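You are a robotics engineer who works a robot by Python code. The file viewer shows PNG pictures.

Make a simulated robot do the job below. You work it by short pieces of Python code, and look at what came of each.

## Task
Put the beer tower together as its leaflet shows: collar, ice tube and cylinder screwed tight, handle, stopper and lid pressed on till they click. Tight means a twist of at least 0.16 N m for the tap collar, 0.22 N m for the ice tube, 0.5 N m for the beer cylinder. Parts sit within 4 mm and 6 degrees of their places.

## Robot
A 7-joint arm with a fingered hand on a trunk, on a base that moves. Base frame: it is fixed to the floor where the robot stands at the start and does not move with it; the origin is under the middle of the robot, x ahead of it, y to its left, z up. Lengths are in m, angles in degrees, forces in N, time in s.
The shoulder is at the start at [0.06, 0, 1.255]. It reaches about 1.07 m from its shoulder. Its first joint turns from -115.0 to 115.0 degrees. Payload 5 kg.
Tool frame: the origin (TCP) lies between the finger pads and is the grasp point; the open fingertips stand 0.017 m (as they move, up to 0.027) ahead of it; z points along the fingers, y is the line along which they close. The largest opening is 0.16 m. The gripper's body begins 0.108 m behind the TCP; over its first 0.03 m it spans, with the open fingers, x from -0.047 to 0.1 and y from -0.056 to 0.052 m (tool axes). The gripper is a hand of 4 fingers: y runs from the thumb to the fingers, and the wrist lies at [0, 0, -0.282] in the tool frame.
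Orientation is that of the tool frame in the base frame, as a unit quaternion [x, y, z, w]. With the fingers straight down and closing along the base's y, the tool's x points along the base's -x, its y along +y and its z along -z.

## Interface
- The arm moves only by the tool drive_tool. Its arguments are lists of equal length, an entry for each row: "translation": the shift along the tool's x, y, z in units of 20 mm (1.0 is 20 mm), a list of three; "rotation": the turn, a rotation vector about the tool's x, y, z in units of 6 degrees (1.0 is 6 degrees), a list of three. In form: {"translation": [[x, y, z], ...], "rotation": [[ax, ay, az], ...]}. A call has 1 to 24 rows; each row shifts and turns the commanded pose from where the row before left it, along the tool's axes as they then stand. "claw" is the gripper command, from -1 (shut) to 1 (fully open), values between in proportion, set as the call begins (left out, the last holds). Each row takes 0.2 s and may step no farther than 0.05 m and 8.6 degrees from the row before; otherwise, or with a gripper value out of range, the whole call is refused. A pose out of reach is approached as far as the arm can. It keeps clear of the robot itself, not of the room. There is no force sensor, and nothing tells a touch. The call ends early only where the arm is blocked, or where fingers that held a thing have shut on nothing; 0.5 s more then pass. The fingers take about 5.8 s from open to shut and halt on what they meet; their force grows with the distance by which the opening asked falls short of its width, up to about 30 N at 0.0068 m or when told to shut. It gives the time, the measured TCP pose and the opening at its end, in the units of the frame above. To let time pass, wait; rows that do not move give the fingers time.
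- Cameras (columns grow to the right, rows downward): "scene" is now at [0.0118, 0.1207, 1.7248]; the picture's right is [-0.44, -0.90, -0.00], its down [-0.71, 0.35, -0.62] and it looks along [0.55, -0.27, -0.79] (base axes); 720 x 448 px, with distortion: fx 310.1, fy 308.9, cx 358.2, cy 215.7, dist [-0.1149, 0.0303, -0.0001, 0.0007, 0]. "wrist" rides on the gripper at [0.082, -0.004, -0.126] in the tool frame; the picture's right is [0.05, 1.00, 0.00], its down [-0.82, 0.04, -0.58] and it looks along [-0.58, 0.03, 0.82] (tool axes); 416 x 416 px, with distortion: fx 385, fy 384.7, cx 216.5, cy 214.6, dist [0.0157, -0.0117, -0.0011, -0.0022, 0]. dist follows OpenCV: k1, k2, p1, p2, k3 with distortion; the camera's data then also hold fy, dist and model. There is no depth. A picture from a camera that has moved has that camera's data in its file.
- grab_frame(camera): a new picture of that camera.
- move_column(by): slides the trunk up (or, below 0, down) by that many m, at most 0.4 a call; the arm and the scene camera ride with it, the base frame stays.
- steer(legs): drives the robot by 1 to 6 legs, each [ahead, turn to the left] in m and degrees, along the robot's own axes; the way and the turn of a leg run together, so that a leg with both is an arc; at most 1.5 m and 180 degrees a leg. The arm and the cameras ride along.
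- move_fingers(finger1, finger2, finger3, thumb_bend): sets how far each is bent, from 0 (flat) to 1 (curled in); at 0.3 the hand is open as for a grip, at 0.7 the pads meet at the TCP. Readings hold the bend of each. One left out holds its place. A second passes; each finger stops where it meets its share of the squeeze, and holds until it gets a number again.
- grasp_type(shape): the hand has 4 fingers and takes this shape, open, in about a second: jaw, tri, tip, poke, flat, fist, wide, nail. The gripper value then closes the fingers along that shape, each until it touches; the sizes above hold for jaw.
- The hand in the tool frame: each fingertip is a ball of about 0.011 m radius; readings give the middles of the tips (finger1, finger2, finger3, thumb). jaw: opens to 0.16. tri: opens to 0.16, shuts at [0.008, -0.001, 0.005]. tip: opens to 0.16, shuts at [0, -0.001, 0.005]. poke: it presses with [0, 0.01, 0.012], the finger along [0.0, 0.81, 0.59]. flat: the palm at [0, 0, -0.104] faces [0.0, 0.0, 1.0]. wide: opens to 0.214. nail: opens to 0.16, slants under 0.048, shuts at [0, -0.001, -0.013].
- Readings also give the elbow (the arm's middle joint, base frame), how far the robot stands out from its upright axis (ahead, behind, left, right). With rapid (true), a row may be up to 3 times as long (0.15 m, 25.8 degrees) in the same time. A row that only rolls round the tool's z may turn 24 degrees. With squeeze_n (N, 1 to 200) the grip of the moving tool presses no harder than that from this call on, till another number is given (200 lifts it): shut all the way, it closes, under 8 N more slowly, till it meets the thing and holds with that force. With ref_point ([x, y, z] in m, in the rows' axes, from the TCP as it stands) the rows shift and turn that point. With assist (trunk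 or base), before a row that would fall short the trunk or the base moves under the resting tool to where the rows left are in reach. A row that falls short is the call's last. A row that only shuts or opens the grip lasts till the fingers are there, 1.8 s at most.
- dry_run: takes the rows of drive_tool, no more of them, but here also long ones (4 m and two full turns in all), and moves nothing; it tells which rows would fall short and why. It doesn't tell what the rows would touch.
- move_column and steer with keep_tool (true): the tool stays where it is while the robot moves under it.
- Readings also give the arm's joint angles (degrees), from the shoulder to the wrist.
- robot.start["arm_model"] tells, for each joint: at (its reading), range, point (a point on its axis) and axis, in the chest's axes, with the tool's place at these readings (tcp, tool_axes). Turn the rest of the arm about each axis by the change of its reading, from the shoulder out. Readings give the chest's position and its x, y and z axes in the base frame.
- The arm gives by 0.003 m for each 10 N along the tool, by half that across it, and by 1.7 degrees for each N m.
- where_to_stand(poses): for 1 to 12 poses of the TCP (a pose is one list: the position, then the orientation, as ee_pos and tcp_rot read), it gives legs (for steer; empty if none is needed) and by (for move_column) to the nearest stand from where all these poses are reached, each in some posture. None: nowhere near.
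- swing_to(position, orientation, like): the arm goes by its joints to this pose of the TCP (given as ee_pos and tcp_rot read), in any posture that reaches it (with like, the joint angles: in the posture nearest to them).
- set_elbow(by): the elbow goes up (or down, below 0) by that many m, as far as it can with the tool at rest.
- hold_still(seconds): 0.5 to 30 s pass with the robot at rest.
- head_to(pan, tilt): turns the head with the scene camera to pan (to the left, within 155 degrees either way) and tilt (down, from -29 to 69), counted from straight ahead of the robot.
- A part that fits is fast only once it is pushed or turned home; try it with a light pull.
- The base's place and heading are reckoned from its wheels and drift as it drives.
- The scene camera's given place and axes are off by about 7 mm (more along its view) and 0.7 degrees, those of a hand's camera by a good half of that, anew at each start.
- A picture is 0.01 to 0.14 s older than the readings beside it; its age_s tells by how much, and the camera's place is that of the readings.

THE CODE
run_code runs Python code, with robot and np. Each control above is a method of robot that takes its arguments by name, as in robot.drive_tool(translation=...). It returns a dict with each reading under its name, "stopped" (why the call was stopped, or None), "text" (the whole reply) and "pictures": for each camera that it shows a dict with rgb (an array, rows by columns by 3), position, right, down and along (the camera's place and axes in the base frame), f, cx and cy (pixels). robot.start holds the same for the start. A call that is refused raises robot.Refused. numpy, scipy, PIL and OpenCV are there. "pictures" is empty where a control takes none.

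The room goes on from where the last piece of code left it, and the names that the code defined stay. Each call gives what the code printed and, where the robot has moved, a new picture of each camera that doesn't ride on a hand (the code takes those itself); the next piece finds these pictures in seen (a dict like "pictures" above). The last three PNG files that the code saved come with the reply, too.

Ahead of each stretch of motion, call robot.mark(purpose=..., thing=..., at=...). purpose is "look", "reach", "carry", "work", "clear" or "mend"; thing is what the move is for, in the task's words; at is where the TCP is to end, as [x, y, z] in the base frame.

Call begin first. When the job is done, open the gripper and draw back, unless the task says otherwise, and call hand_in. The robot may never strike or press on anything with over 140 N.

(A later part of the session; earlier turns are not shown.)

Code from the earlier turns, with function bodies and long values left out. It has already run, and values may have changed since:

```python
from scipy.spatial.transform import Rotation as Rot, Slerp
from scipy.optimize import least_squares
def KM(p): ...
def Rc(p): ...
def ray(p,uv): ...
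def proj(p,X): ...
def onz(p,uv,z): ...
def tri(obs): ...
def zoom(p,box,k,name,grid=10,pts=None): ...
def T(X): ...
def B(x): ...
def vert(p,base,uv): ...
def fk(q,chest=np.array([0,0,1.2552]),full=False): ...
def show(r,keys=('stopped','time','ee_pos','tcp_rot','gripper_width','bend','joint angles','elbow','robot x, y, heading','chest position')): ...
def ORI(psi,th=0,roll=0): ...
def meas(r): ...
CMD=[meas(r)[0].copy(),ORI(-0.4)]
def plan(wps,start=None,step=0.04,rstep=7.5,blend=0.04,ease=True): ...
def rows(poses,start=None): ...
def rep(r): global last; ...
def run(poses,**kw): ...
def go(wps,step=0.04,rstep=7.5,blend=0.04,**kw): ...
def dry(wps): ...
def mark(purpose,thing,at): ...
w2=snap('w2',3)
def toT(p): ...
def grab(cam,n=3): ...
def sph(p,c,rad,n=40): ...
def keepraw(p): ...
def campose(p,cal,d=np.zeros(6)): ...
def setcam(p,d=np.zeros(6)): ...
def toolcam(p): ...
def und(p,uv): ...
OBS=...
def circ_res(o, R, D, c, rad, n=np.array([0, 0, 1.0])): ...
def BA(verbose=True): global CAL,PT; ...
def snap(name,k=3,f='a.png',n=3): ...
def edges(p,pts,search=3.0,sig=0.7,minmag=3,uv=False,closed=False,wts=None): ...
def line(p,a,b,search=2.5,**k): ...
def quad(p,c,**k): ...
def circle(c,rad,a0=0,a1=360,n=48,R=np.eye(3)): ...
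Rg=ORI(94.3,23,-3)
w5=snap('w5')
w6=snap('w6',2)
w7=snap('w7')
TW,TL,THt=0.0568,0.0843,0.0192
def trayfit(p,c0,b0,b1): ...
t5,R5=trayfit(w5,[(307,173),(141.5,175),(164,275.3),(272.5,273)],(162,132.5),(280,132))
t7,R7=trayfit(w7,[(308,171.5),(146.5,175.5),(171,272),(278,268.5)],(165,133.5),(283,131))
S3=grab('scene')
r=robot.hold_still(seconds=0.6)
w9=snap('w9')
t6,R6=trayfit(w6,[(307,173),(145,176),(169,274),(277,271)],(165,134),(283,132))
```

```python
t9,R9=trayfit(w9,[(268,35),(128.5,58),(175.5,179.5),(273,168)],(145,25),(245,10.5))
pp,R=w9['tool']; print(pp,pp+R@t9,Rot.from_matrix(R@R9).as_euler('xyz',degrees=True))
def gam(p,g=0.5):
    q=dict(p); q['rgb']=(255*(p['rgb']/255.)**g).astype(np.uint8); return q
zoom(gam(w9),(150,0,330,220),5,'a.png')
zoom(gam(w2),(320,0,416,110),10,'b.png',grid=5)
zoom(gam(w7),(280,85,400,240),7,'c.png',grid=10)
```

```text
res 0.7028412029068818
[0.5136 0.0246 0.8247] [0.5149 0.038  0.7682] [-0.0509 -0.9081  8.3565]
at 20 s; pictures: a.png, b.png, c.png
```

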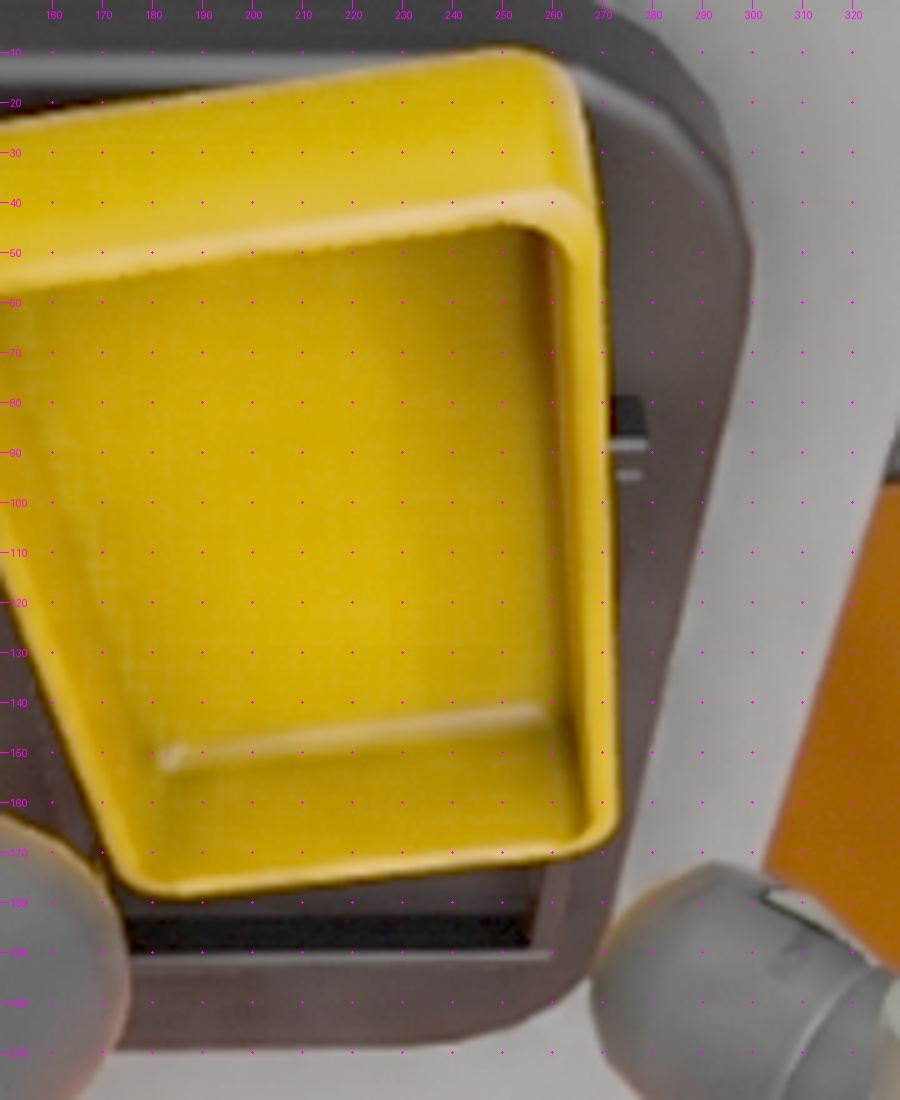

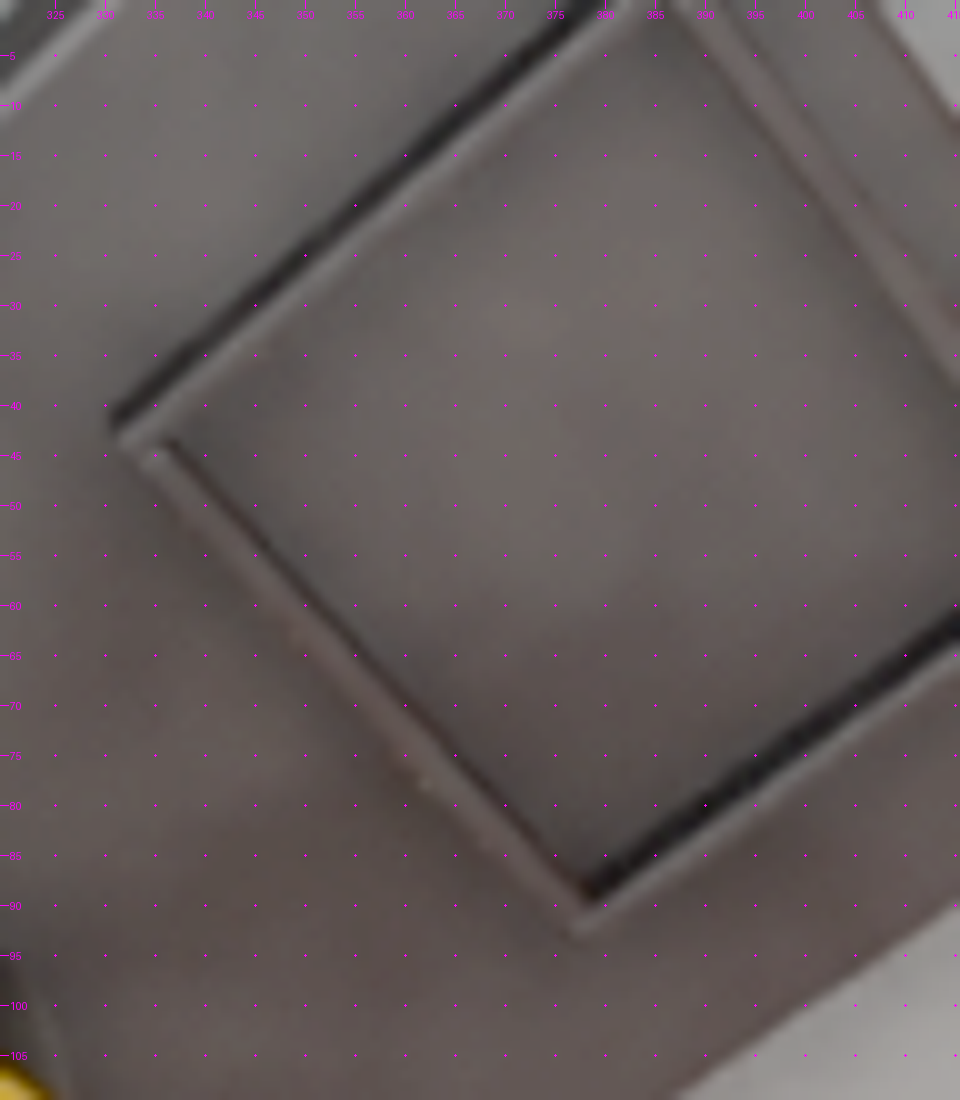

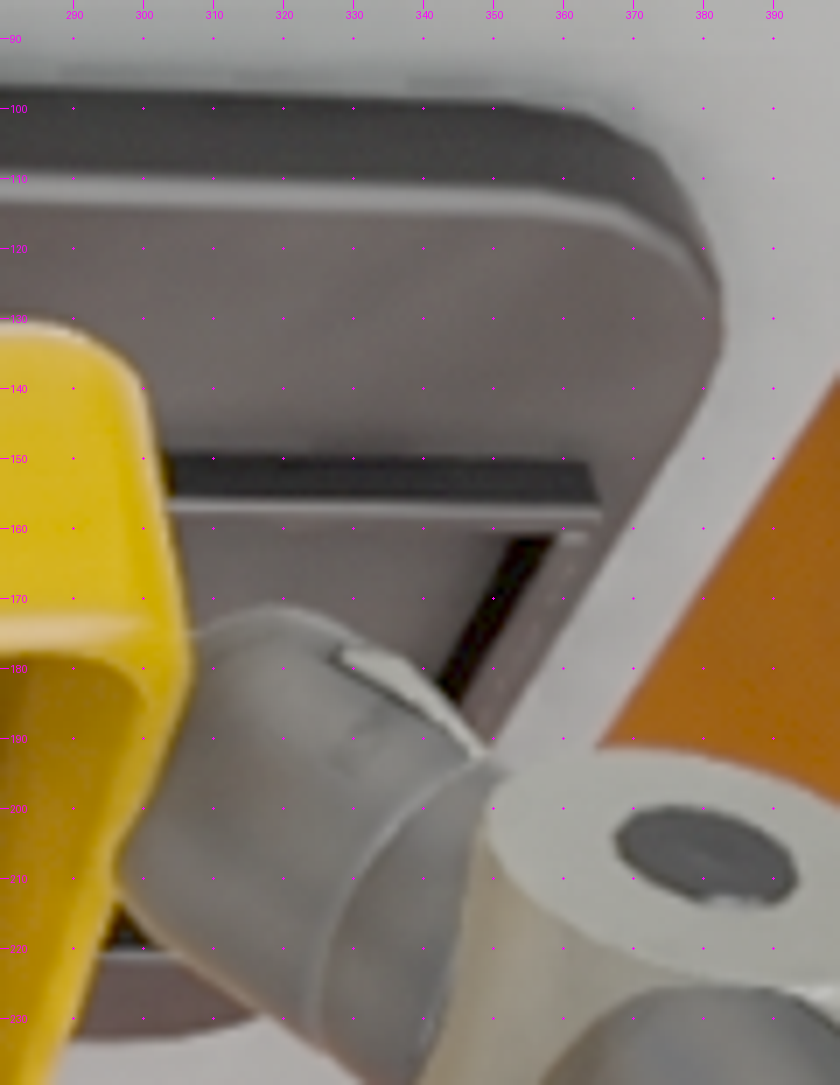

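```python
OBS['recNR']={'w7':(365.3,158),'w9':(279,88.2)}
OBS['recN2']={'w7':(361.3,161.3),'w9':(275.2,94.5)}
OBS['spout']={'w7':(334,354),'w9':(218.8,374.5)}
OBS['tabNL']={'w7':(280.3,321.2),'w9':(257,317)}
OBS['label']={'w2':(302.3,103.8),'w9':(31.3,156)}
OBS['label2']={'w2':(315,162),'w7':(191.5,337.3)}
BA()
for z in (0.746,0.748):
    print(z,onz(w7,(365.3,158),z),onz(w7,(305,156.4),z),onz(w9,(279,88.2),z),onz(w9,(259.6,190.5),z),onz(w9,(178,190.8),z),onz(w9,(256,188.7),z),onz(w2,(331.3,43.5),z),onz(w2,(377.3,92.5),z),onz(w2,(378.7,90.2),z))
print(vert(w9,PT['recNR'],(277.3,79)))
pp,R=w9['tool']; t9,R9=trayfit(w9,[(268,35),(128.5,58),(175.5,179.5),(273,168)],(145,25),(245,10.5)); print(pp,pp+R@t9,Rot.from_matrix(R@R9).as_euler('xyz',degrees=True))
```

```text
CAL mm [-1.1467 -1.3332  2.5686] +- [0.7605 0.4456 1.2091] deg [ 0.355   0.0198 -0.0265] +- [0.1295 0.1528 0.1562] rad [0.0102 0.0121]
big res {}
tNR [0.7451 0.0323 0.7441] [0.9 1.5 1.5]
tFR [0.8026 0.0372 0.7434] [0.9 1.9 2. ]
tFL [0.7965 0.1204 0.7453] [0.9 2.1 1.7]
tNL [0.7393 0.1168 0.7449] [0.9 1.8 1.5]
lknob [0.8921 0.0182 0.7685] [1.8 2.4 2.5]
lcross [0.8754 0.1129 0.7379] [1.5 2.8 2.6]
l11 [0.9013 0.3147 0.7714] [1.5 3.4 2.1]
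matFL [ 0.7527 -0.077   0.7297] [3.3 1.9 4.3]
leafBR [ 0.8746 -0.0533  0.7236] [5.6 2.6 5.4]
lidknob [ 0.8556 -0.1811  0.7542] [4.3 1.6 4.3]
leafBL [0.879  0.3709 0.7263] [ 2.6 11.3  4.4]
recNR [0.4799 0.0367 0.7454] [1.2 2.  2.1]
recN2 [0.4812 0.0412 0.745 ] [1.2 2.1 2.2]
spout [0.5144 0.0838 0.8764] [0.8 2.3 1. ]
tabNL [0.4413 0.5451 0.7177] [ 3.5 17.3  5.5]
label [0.6096 0.0571 0.771 ] [1.4 2.5 2.6]
label2 [0.6098 0.0587 0.8706] [0.8 1.6 1.1]
0.746 [0.4803 0.0358 0.746 ] [0.5265 0.0349 0.746 ] [0.48   0.0363 0.746 ] [0.4809 0.1288 0.746 ] [0.5397 0.1273 0.746 ] [0.4837 0.1264 0.746 ] [0.5474 0.0359 0.746 ] [0.5475 0.1293 0.746 ] [0.5447 0.1277 0.746 ]
0.748 [0.4817 0.0335 0.748 ] [0.5274 0.0325 0.748 ] [0.4805 0.0346 0.748 ] [0.4813 0.1259 0.748 ] [0.5394 0.1244 0.748 ] [0.4841 0.1236 0.748 ] [0.547  0.0348 0.748 ] [0.5472 0.1278 0.748 ] [0.5443 0.1262 0.748 ]
[0.48   0.0367 0.7384]
res 0.7028411822495855
[0.5133 0.0243 0.8249] [0.5146 0.0372 0.7687] [-0.0596 -0.9327  8.3043]
at 20 s; pictures: none, as the robot has not moved
```

```python
TW,TL,THt=0.0578,0.0858,0.0196
Rg2=ORI(98.3,24,-1.5); ball=np.array([0.5178,0.0177,0.7595]); pg=ball-Rg2@np.array([0,0,0.0052])
mark('mend','drip tray',pg)
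r=robot.grasp_type(shape='tip'); print(r['fingertips'],r['bend'],r['gripper_width'],r['time'])
def claw(wd): return float(np.clip(wd/0.08-1,-1,1))
r=go([(pg+[0,0,.025],Rg2)],step=0.008,claw=claw(0.072),squeeze_n=10)
print(r['fingertips'],r['bend'])
w10=snap('w10',2)
```

```text
[[0.0299, 0.1256, -0.0148], [-0.0007, 0.0896, 0.007], [-0.0302, 0.1181, -0.0104], [0.0, -0.0907, 0.0047]] [0.01, 0.31, 0.07, 0.32] 0.1597 21.0
t 22.7 stop None pos [0.5184 0.0133 0.7892] err mm [ 0.2 -2.3 -0. ] rot err [0.02 0.07 0.02] w 0.0786 q [28.2, 56.5, 9.8, 123.7, 34.8, 21.0, 103.8] elbow [ 0.4843 -0.1322  1.4376] chest z 1.2556
[[0.0299, 0.1256, -0.0148], [0.0001, 0.047, 0.0057], [-0.0296, 0.1247, -0.0145], [-0.0001, -0.0543, 0.0036]] [0.01, 0.52, 0.02, 0.49]
at 23 s; pictures: scene, a.png
```

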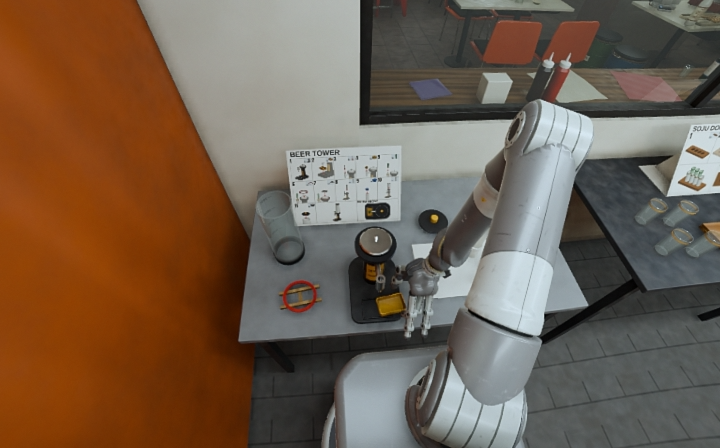

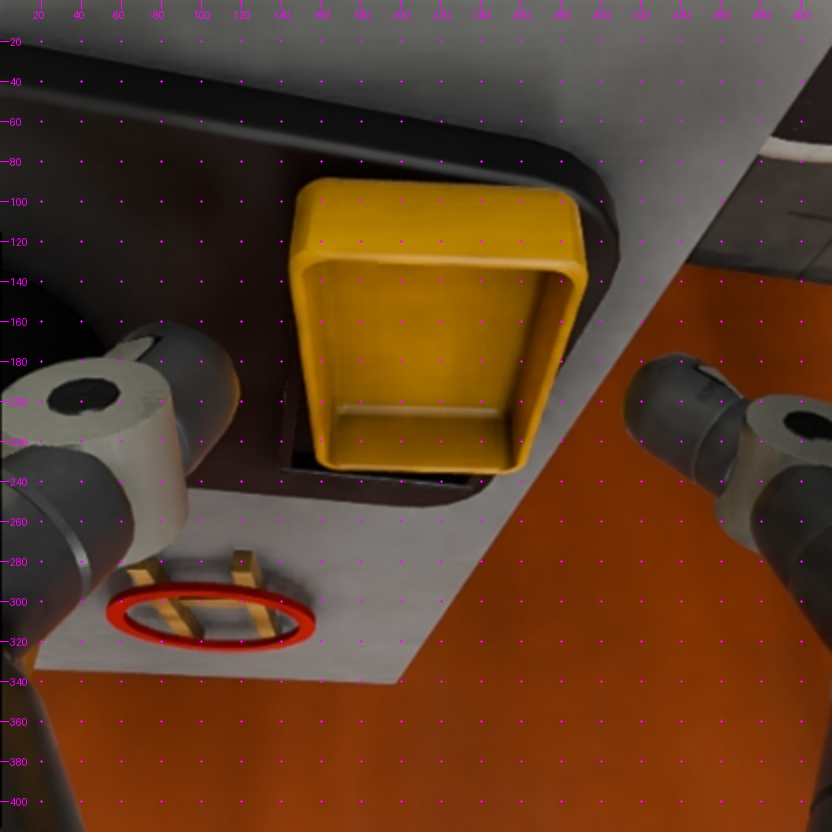

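```python
t10,R10=trayfit(w10,[(295,128),(143,123),(157.5,234),(260,236.5)],(162,88.3),(278,93.3))
pp,R=w10['tool']; print(pp,pp+R@t10,Rot.from_matrix(R@R10).as_euler('xyz',degrees=True))
t9,R9=trayfit(w9,[(268,35),(128.5,58),(175.5,179.5),(273,168)],(145,25),(245,10.5)); pp,R=w9['tool']; print(pp,pp+R@t9)
OBS['recFL']={'w2':(377.3,92.5),'w10':(140.3,233)}
OBS['tabNL']['w10']=(197,341)
```

```text
res 0.5142953721928052
[0.5168 0.0145 0.7889] [0.514  0.0392 0.7658] [ 0.2489 -0.2236  8.1918]
res 0.683498688070415
[0.5133 0.0243 0.8249] [0.5145 0.0397 0.7663]
at 23 s; pictures: none, as the robot has not moved
```

```python
def still(n=1,**kw):
    return run([(CMD[0].copy(),CMD[1].copy())]*n,**kw)
r=go([(pg+[-0.0005,0.001,-0.0005],Rg2)],step=0.012)
r=still(1,claw=-1,squeeze_n=10); print(r['fingertips'],r['bend'])
w11=snap('w11',2)
```

```text
t 23.8 stop None pos [0.5171 0.0162 0.7638] err mm [-0.6 -0.5  0.1] rot err [0.12 0.02 0.  ] w 0.0721 q [29.0, 60.7, 10.4, 121.5, 36.0, 18.6, 102.8] elbow [ 0.4902 -0.1428  1.4082] chest z 1.2556
t 25.5 stop None pos [0.5172 0.0162 0.7637] err mm [-0.5 -0.4 -0. ] rot err [ 0.07 -0.08 -0.02] w 0.0518 q [29.0, 60.7, 10.5, 121.6, 36.1, 18.5, 102.8] elbow [ 0.4902 -0.1428  1.4082] chest z 1.2556
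[[0.0295, 0.1102, -0.0035], [-0.0005, 0.0358, 0.0057], [-0.0303, 0.1109, -0.0031], [0.0002, -0.0398, 0.0045]] [0.14, 0.57, 0.14, 0.57]
at 25 s; pictures: scene, a.png
```

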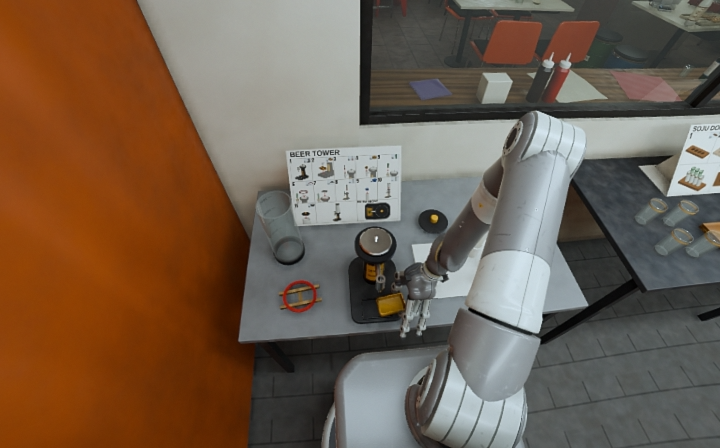

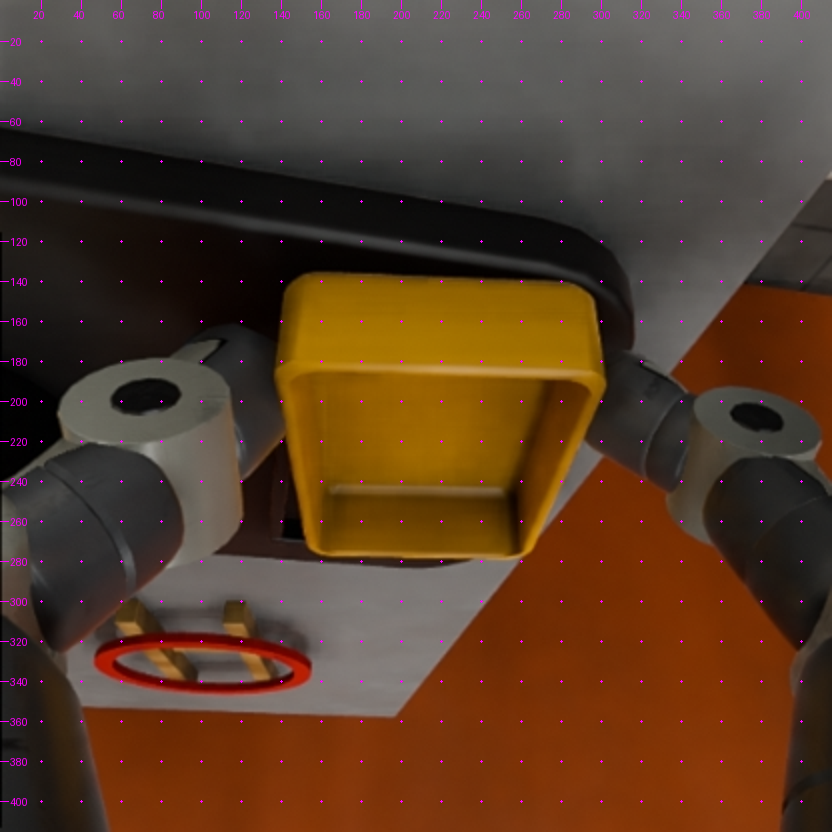

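```python
c11=([(304,184),(135,179.5),(154,277),(266,279)],(158,135.5),(282,140))
t11,R11=trayfit(w11,*c11)
print(CMD[0]+CMD[1]@t11,Rot.from_matrix(CMD[1]@R11).as_euler('xyz',degrees=True))
Rt=Rot.from_euler('z',-1.2,degrees=True).as_matrix()@R11.T
pt=np.array([0.5140,0.0822,0.769])-Rt@t11
print(pt)
mark('carry','drip tray',pt-[0,0,.006])
r=go([(CMD[0]+[0,0.002,.007],CMD[1]),(pt+[0,-.003,.003],Rt),(pt,Rt)],step=0.012,rstep=3,blend=.01)
w12=snap('w12',2); zoom(gam(w12),(100,90,340,300),5,'a.png')
t12,R12=trayfit(w12,*c11); pp,R=w12['tool']; print(t12-t11,pp+R@t12,Rot.from_matrix(R@R12).as_euler('xyz',degrees=True))
```

```text
res 0.9311875355921302
[0.5148 0.0404 0.7665] [ 0.2922 -0.7809  7.8288]
[0.5131 0.0583 0.7663]
t 27.0 stop None pos [0.5133 0.0587 0.7654] err mm [ 0.1  0.4 -0.9] rot err [-0.08 -0.2  -0.  ] w 0.0524 q [32.6, 61.9, 18.4, 126.2, 47.0, 7.6, 106.7] elbow [ 0.4847 -0.158   1.4026] chest z 1.2556
res 0.4174894770079618
[-0.     -0.0002  0.0002] [0.5146 0.0817 0.7684] [-0.6859  0.4184 -1.0993]
at 27 s; pictures: scene, a.png
```

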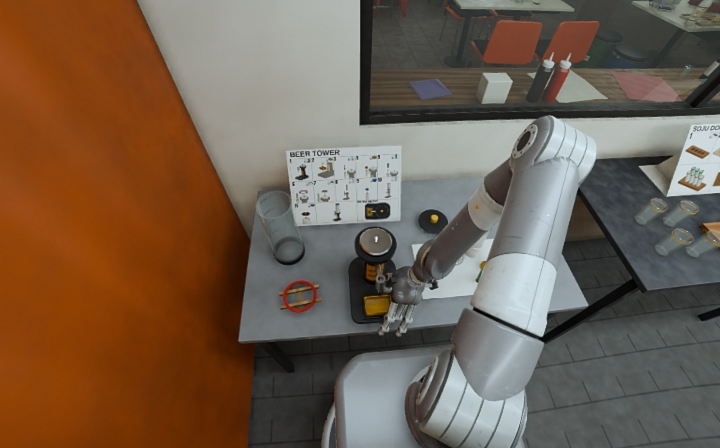

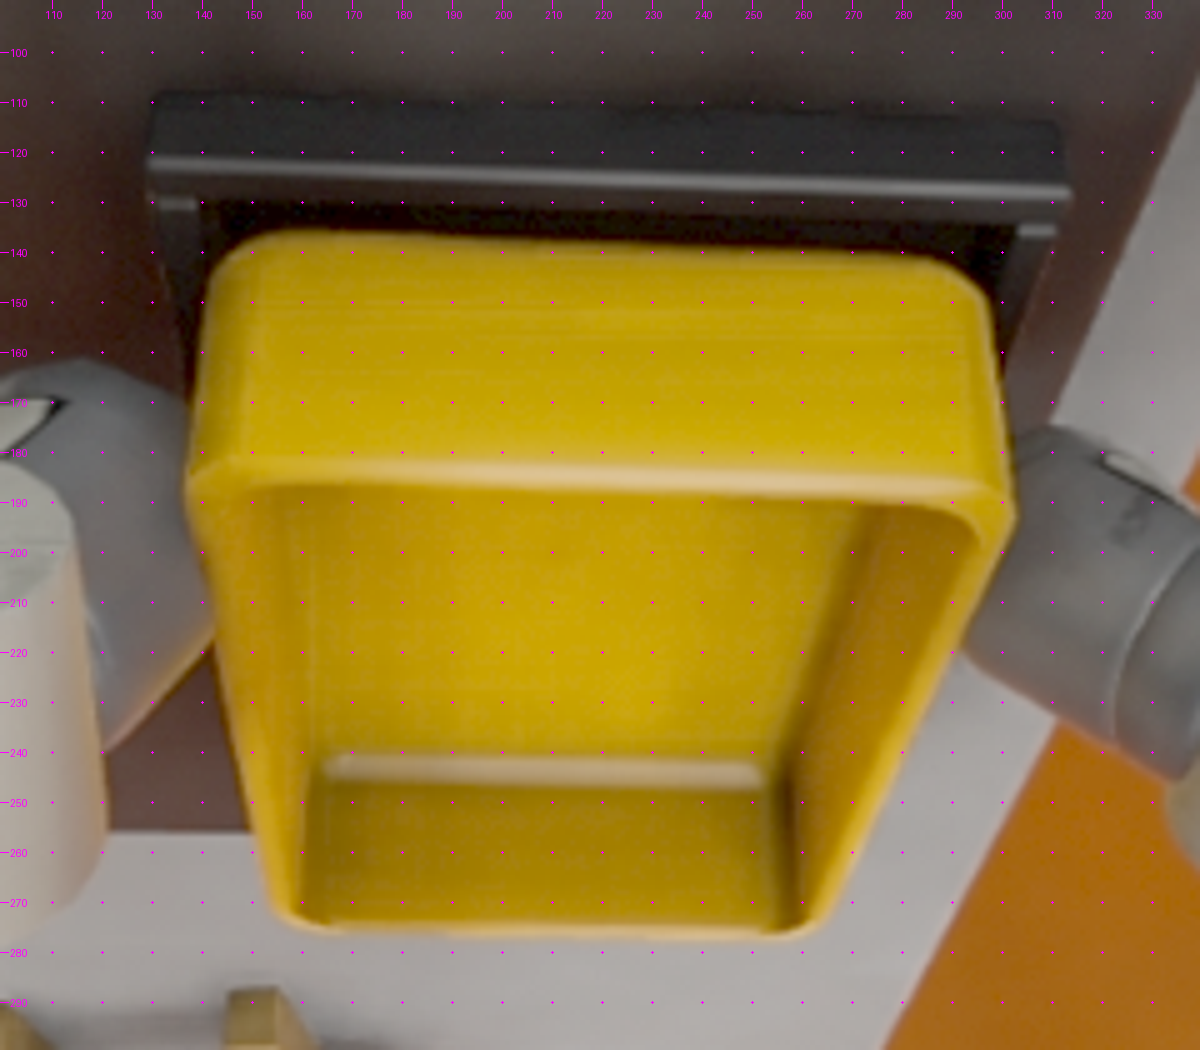

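```python
OBS['recNR']['w12']=(313.5,128); OBS['recN2']['w12']=(307,135.5); OBS['recFR']={'w2':(331.3,43.5),'w12':(129,122)}
BA(False)
for k in('recNR','recFR','recFL','recN2','spout'): print(k,PT[k])
z=(PT['recNR'][2]+PT['recFR'][2])/2
print(onz(w12,(139.5,129),z),onz(w12,(303,134),z))
t12,R12=trayfit(w12,*c11); pp,R=w12['tool']; print(pp,[pp+R@(t12+R12@np.array([a*TW/2,b*TL/2,-THt])) for b in(-1,1) for a in(1,-1)])
```

```text
CAL mm [-1.3206 -1.2324  2.4481] +- [0.7298 0.4331 1.1674] deg [ 0.3868  0.0522 -0.0383] +- [0.1215 0.1379 0.1494] rad [0.0102 0.012 ]
big res {}
recNR [0.4798 0.0366 0.7451]
recFR [0.5473 0.0367 0.7444]
recFL [0.5475 0.132  0.7421]
recN2 [0.481  0.0411 0.7447]
spout [0.5143 0.0838 0.8763]
[0.5439 0.0398 0.7447] [0.4828 0.0403 0.7447]
res 0.41748948288091015
[0.5137 0.0578 0.7661] [array([0.5428, 0.0381, 0.7494]), array([0.485 , 0.0392, 0.7498]), array([0.5444, 0.1239, 0.7483]), array([0.4866, 0.1249, 0.7488])]
at 27 s; pictures: none, as the robot has not moved
```

```python
Rz=lambda a: Rot.from_euler('z',a,degrees=True).as_matrix()
r=go([(CMD[0]+[-.0007,.0003,-.0062],Rz(.5)@CMD[1])],step=0.003)
w13=snap('w13',2,f=None); zoom(gam(w13),(100,90,340,300),4,'a.png')
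t13,R13=trayfit(w13,*c11); pp,R=w13['tool']; print(t13-t12,pp+R@t13,Rot.from_matrix(R@R13).as_euler('xyz',degrees=True))
```

```text
t 27.9 stop None pos [0.5119 0.058  0.7603] err mm [-0.6 -0.6  0.2] rot err [ 0.04 -0.41  0.2 ] w 0.0524 q [32.8, 62.9, 18.4, 125.7, 46.8, 7.3, 106.2] elbow [ 0.4853 -0.1596  1.3984] chest z 1.2557
Traceback (most recent call last):
  File "code30", line 5, in <module>
    t13,R13=trayfit(w13,*c11); pp,R=w13['tool']; print(t13-t12,pp+R@t13,Rot.from_matrix(R@R13).as_euler('xyz',degrees=True))
            ~~~~~~~^^^^^^^^^^
  File "code20", line 4, in trayfit
    q=quad(p,c0,search=2.5); e=edges(p,np.linspace(b0,b1,12),2.5,uv=True); tc=toolcam(p)
  File "code15", line 22, in quad
    L=[line(p,np.array(c[i]),np.array(c[(i+1)%4]),**k) for i in range(4)]; o=[]
       ~~~~^^^^^^^^^^^^^^^^^^^^^^^^^^^^^^^^^^^^^^^^^^^
  File "code15", line 20, in line
    e=edges(p,np.linspace(a,b,24)[3:-3],search,uv=True,**k); v=cv2.fitLine(e.astype(np.float32),cv2.DIST_HUBER,0,.01,.01).ravel().astype(float); return np.array([v[1],-v[0],v[0]*v[3]-v[1]*v[2]])
                                                               ~~~~~~~~~~~^^^^^^^^^^^^^^^^^^^^^^^^^^^^^^^^^^^^^^^^^^^^^^^
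cv2.error: OpenCV(4.12.0) /io/opencv/modules/imgproc/src/linefit.cpp:50: error: (-215:Assertion failed) count > 0 in function 'fitLine2D_wods'
at 28 s; pictures: scene, a.png
```

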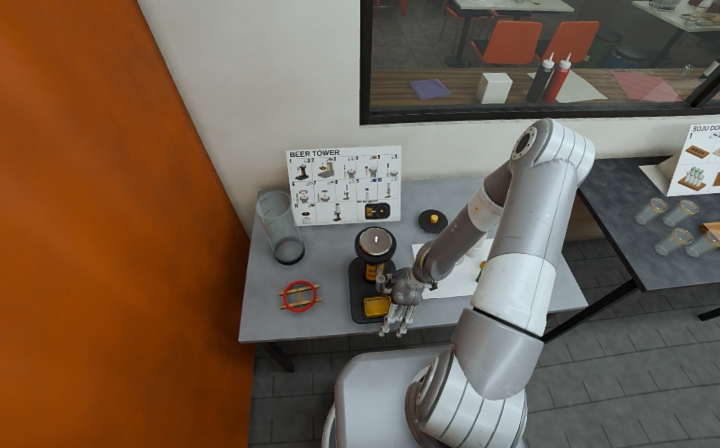

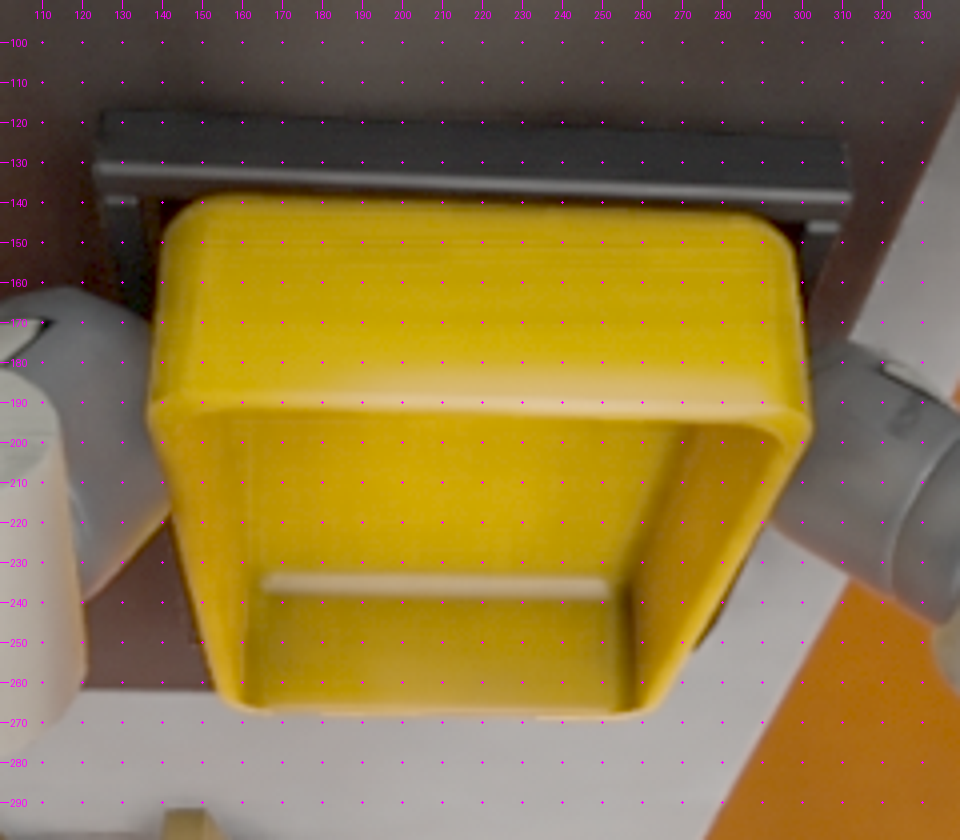

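```python
r=go([(CMD[0]+[.0003,.002,-.001],CMD[1])],step=0.003)
w14=snap('w14',2,f=None); zoom(gam(w14),(100,90,340,300),4,'a.png')
```

```text
t 28.3 stop None pos [0.5126 0.0594 0.7603] err mm [-0.1 -1.2  1.2] rot err [-0.05 -0.35  0.21] w 0.0523 q [32.8, 63.0, 18.6, 125.7, 47.0, 6.9, 106.3] elbow [ 0.4903 -0.1579  1.3985] chest z 1.2557
at 28 s; pictures: scene, a.png
```

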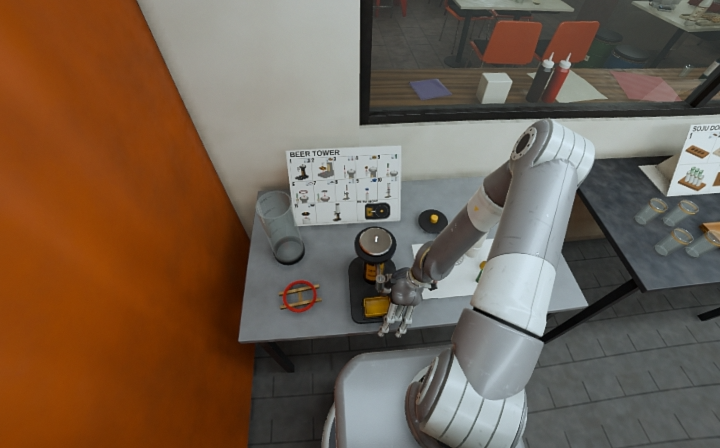

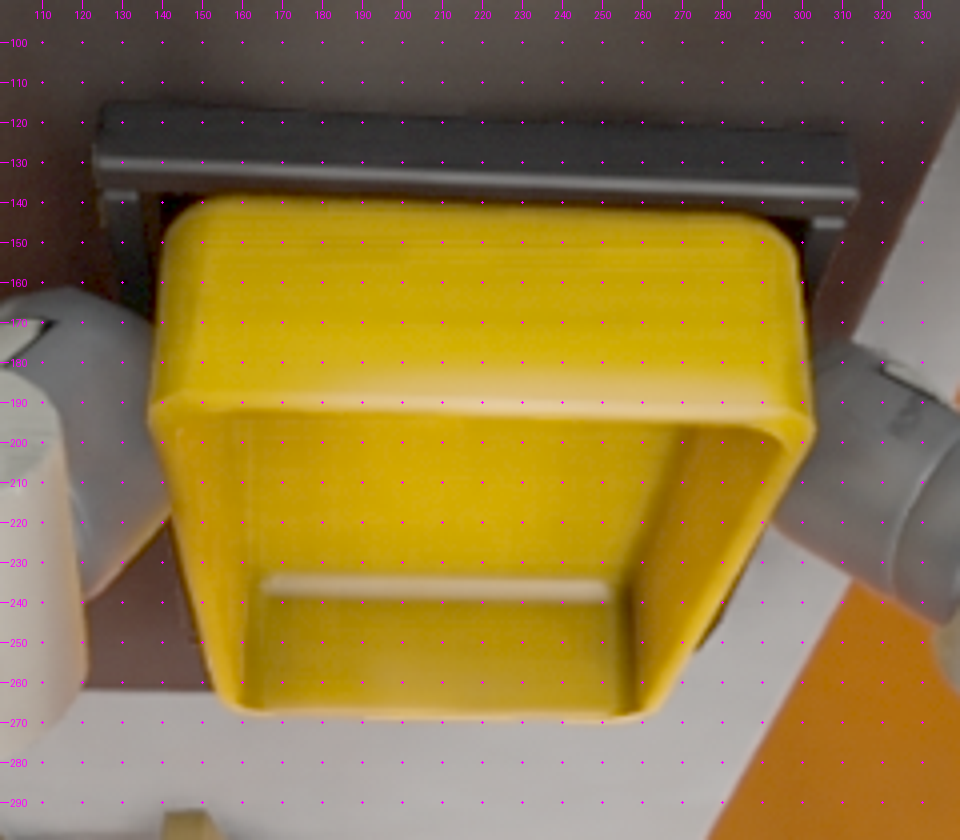

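```python
r=go([(CMD[0]+[0,.0017,0],CMD[1])],step=0.001)
w15=snap('w15',2,f=None); zoom(gam(w15),(100,90,340,300),4,'a.png')
```

```text
t 28.8 stop None pos [0.513  0.06   0.7606] err mm [ 0.3 -2.2  1.5] rot err [-0.07 -0.34  0.15] w 0.0524 q [32.8, 63.0, 18.7, 125.7, 47.1, 6.7, 106.3] elbow [ 0.4903 -0.1579  1.3985] chest z 1.2557
at 29 s; pictures: scene, a.png
```

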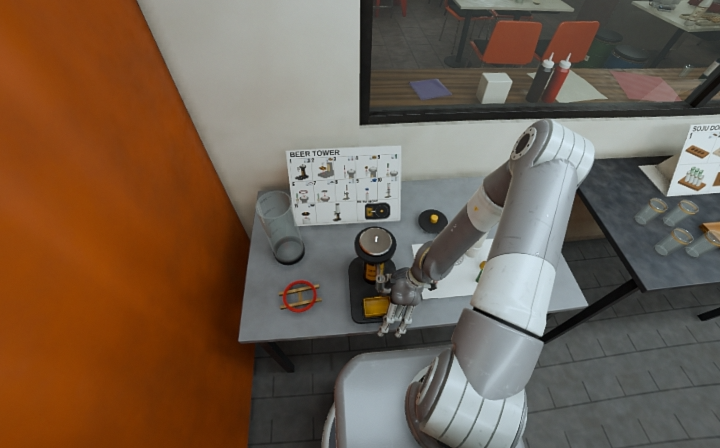

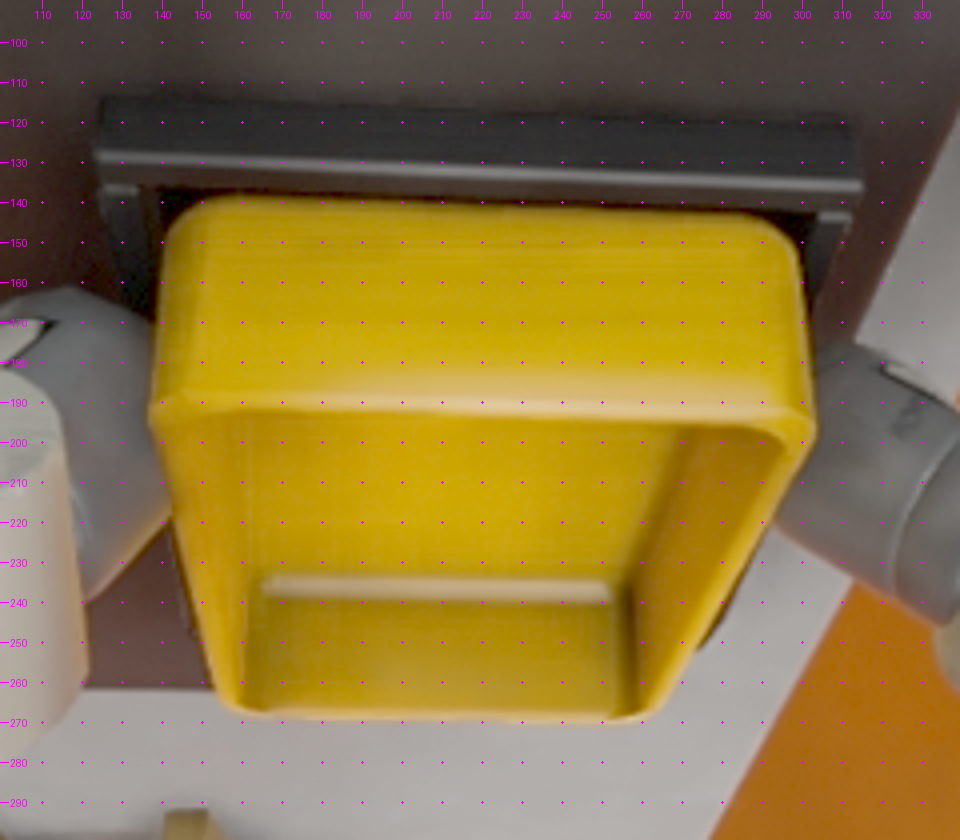

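```python
mark('clear','drip tray',CMD[0]+[0,-.02,.02])
p0=CMD[0].copy()
r=run([(p0+[0,-.001,.001],CMD[1]),(p0+[0,-.0015,.0015],CMD[1]),(p0+[0,-.0015,.0015],CMD[1]),(p0+[0,-.0015,.002],CMD[1])],claw=claw(0.072))
w16=snap('w16',2,f=None); zoom(gam(w16),(100,90,340,300),4,'a.png')
```

```text
t 30.1 stop None pos [0.5126 0.0597 0.7613] err mm [-0.1 -1.   0.2] rot err [ 0.01 -0.26  0.23] w 0.0709 q [32.4, 62.8, 18.4, 125.7, 47.0, 7.3, 106.4] elbow [ 0.4873 -0.1605  1.4002] chest z 1.2556
at 30 s; pictures: scene, a.png
```

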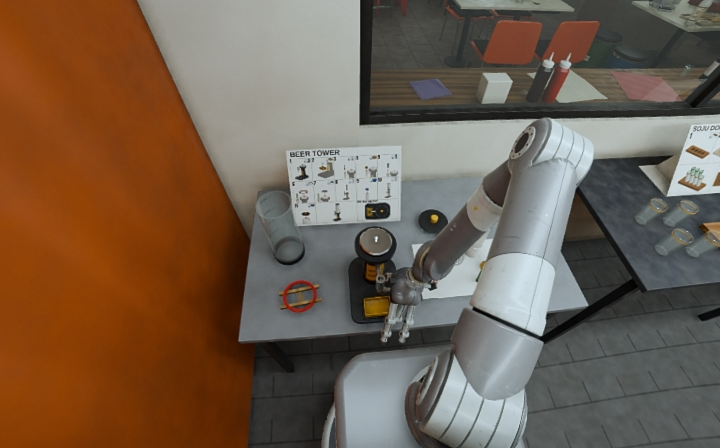

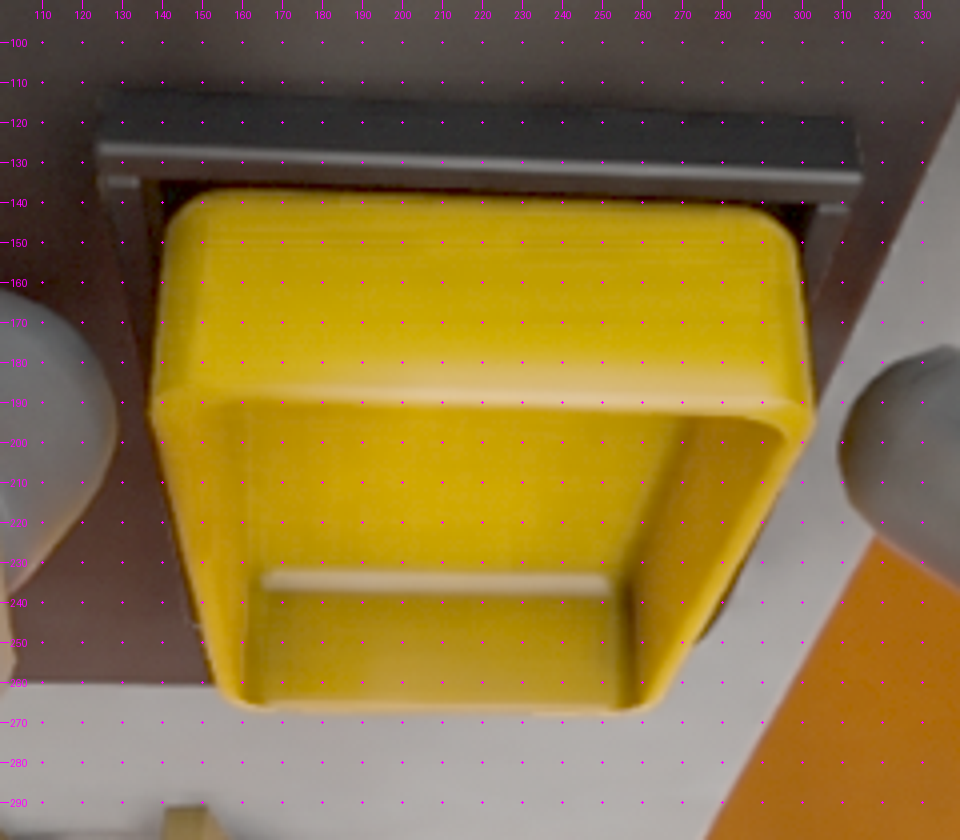

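```python
def trayfit2(p,q,b):
    M=np.array([[-TW/2,-TL/2,0],[TW/2,-TL/2,0],[TW/2,TL/2,0],[-TW/2,TL/2,0]]); D=und(p,b)@Rc(p).T
    def f(x):
        R=Rot.from_rotvec(x[3:]).as_matrix(); a=x[:3]+R@np.array([0,-TL/2,-THt]); n=np.cross(R[:,0],a-p['position']); n/=np.linalg.norm(n)
        return np.r_[(proj(p,x[:3]+M@R.T)-q).ravel(),D@n*385*.4]
    so=least_squares(f,np.r_[.514,.082,.76,0,0,0]); print('res',np.abs(so.fun).max()); return so.x[:3],Rot.from_rotvec(so.x[3:]).as_matrix()
L=[np.cross([150,186.3,1],[290,189.8,1]),line(w16,np.array([138.,200]),np.array([153.,260])),line(w16,np.array([160.,267]),np.array([258.,268])),line(w16,np.array([265.,263]),np.array([301.,200]))]
q=np.array([(lambda x:x[:2]/x[2])(np.cross(L[i-1],L[i])) for i in range(4)]); print(q)
c,Rr=trayfit2(w16,q,edges(w16,np.linspace((158,136.7),(282,141),12),2.5,uv=True)); print(c,Rot.from_matrix(Rr).as_euler('xyz',degrees=True))
print([c+Rr@np.array([a*TW/2,b*TL/2,-THt]) for b in(-1,1) for a in(1,-1)])
for z in(.7447,.7465): print([onz(w16,uv,z) for uv in[(134,133.5),(304,140),(123.5,126.5),(148,245.5)]])
zoom(gam(w16,.4),(110,100,230,290),6,'a.png'); zoom(gam(w16,.4),(230,100,350,290),6,'b.png')
S3=grab('scene'); zoom(gam(S3),(345,270,425,335),12,'c.png')
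```

```text
[[306.6983 190.2175]
 [135.646  185.9412]
 [155.2062 267.9551]
 [263.2017 267.5898]]
res 0.6834297924175416
[0.5148 0.0854 0.7629] [-5.3626 -0.3876 -0.3534]
[array([0.5435, 0.0407, 0.7476]), array([0.4857, 0.0411, 0.7472]), array([0.5441, 0.1261, 0.7396]), array([0.4863, 0.1265, 0.7392])]
[array([0.5459, 0.0418, 0.7447]), array([0.4838, 0.0425, 0.7447]), array([0.5491, 0.0385, 0.7447]), array([0.5492, 0.1311, 0.7447])]
[array([0.5455, 0.0399, 0.7465]), array([0.4846, 0.0405, 0.7465]), array([0.5486, 0.0366, 0.7465]), array([0.5487, 0.1275, 0.7465])]
at 30 s; pictures: a.png, b.png, c.png
```

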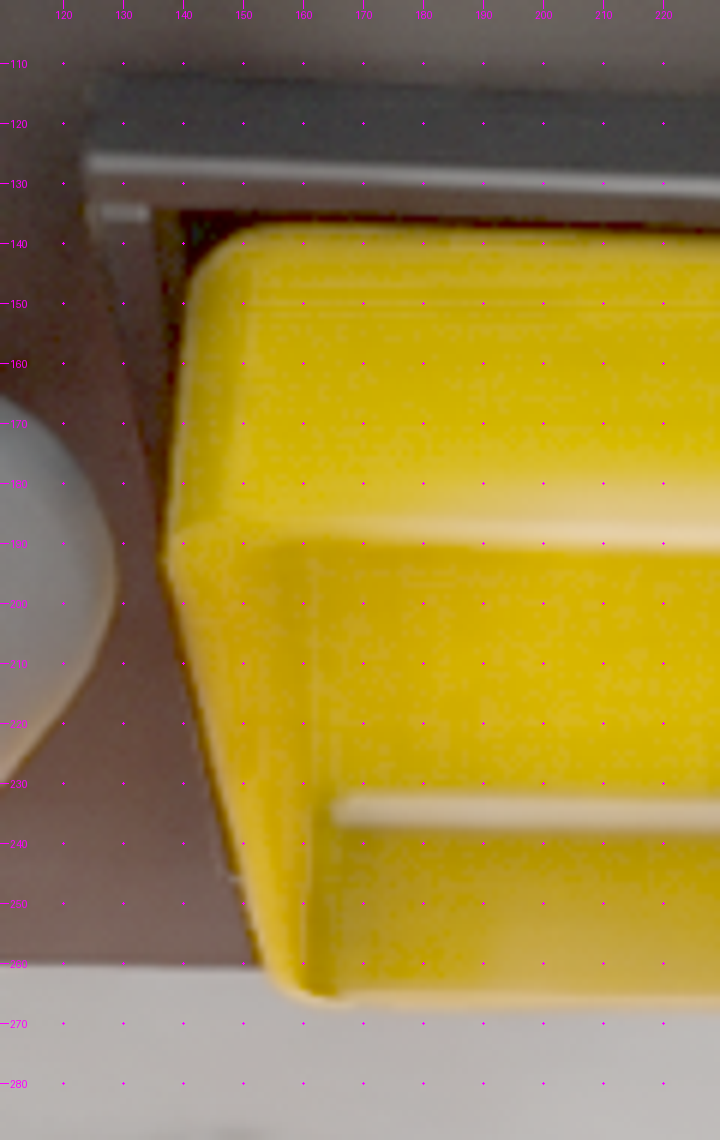

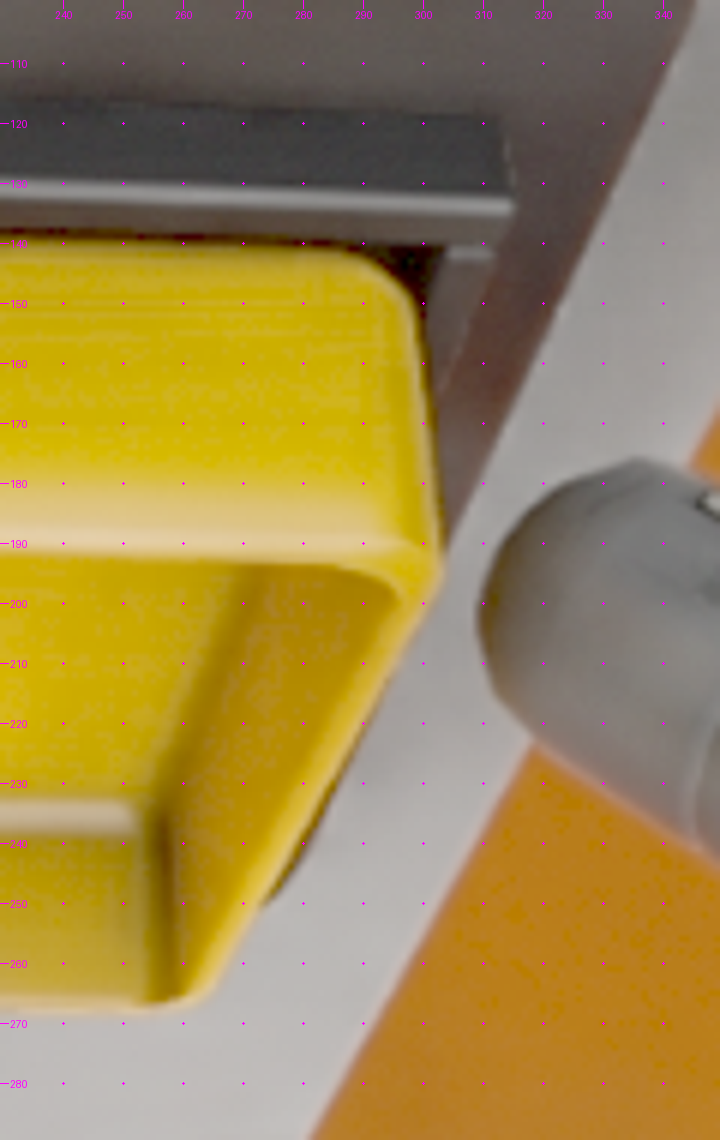

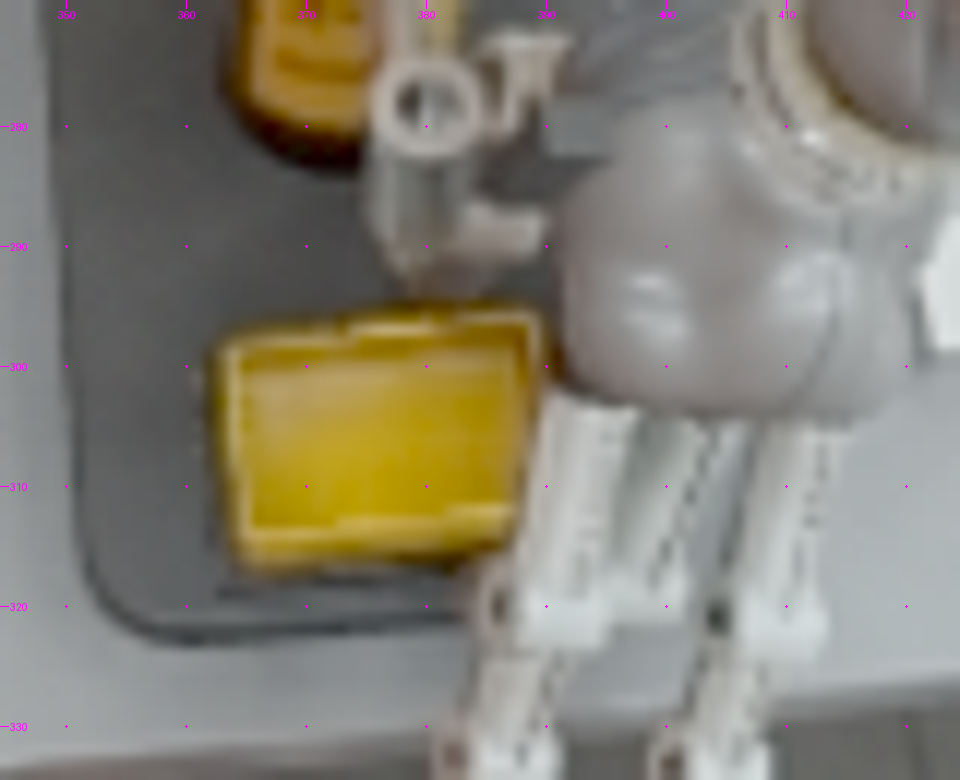

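```python
p0=CMD[0].copy(); mark('mend','drip tray',p0+[0,.002,-.002])
r=still(1,claw=-1,squeeze_n=10)
r=run([(p0+[0,.0003,.001],CMD[1]),(p0+[0,.0018,.001],CMD[1]),(p0+[0,.002,.001],CMD[1])])
w17=snap('w17',2,f=None); zoom(gam(w17),(100,90,340,300),4,'a.png')
```

```text
t 31.6 stop None pos [0.5126 0.0596 0.7611] err mm [-0.1 -1.1 -0. ] rot err [ 0.01 -0.26  0.23] w 0.0531 q [32.5, 62.8, 18.4, 125.7, 47.0, 7.2, 106.4] elbow [ 0.4873 -0.1605  1.4002] chest z 1.2556
t 32.4 stop None pos [0.5131 0.0628 0.7621] err mm [ 0.4  0.1 -0. ] rot err [ 0.01 -0.26  0.23] w 0.0525 q [32.5, 62.8, 18.7, 125.9, 47.3, 6.9, 106.4] elbow [ 0.4882 -0.1603  1.3998] chest z 1.2556
at 32 s; pictures: scene, a.png
```

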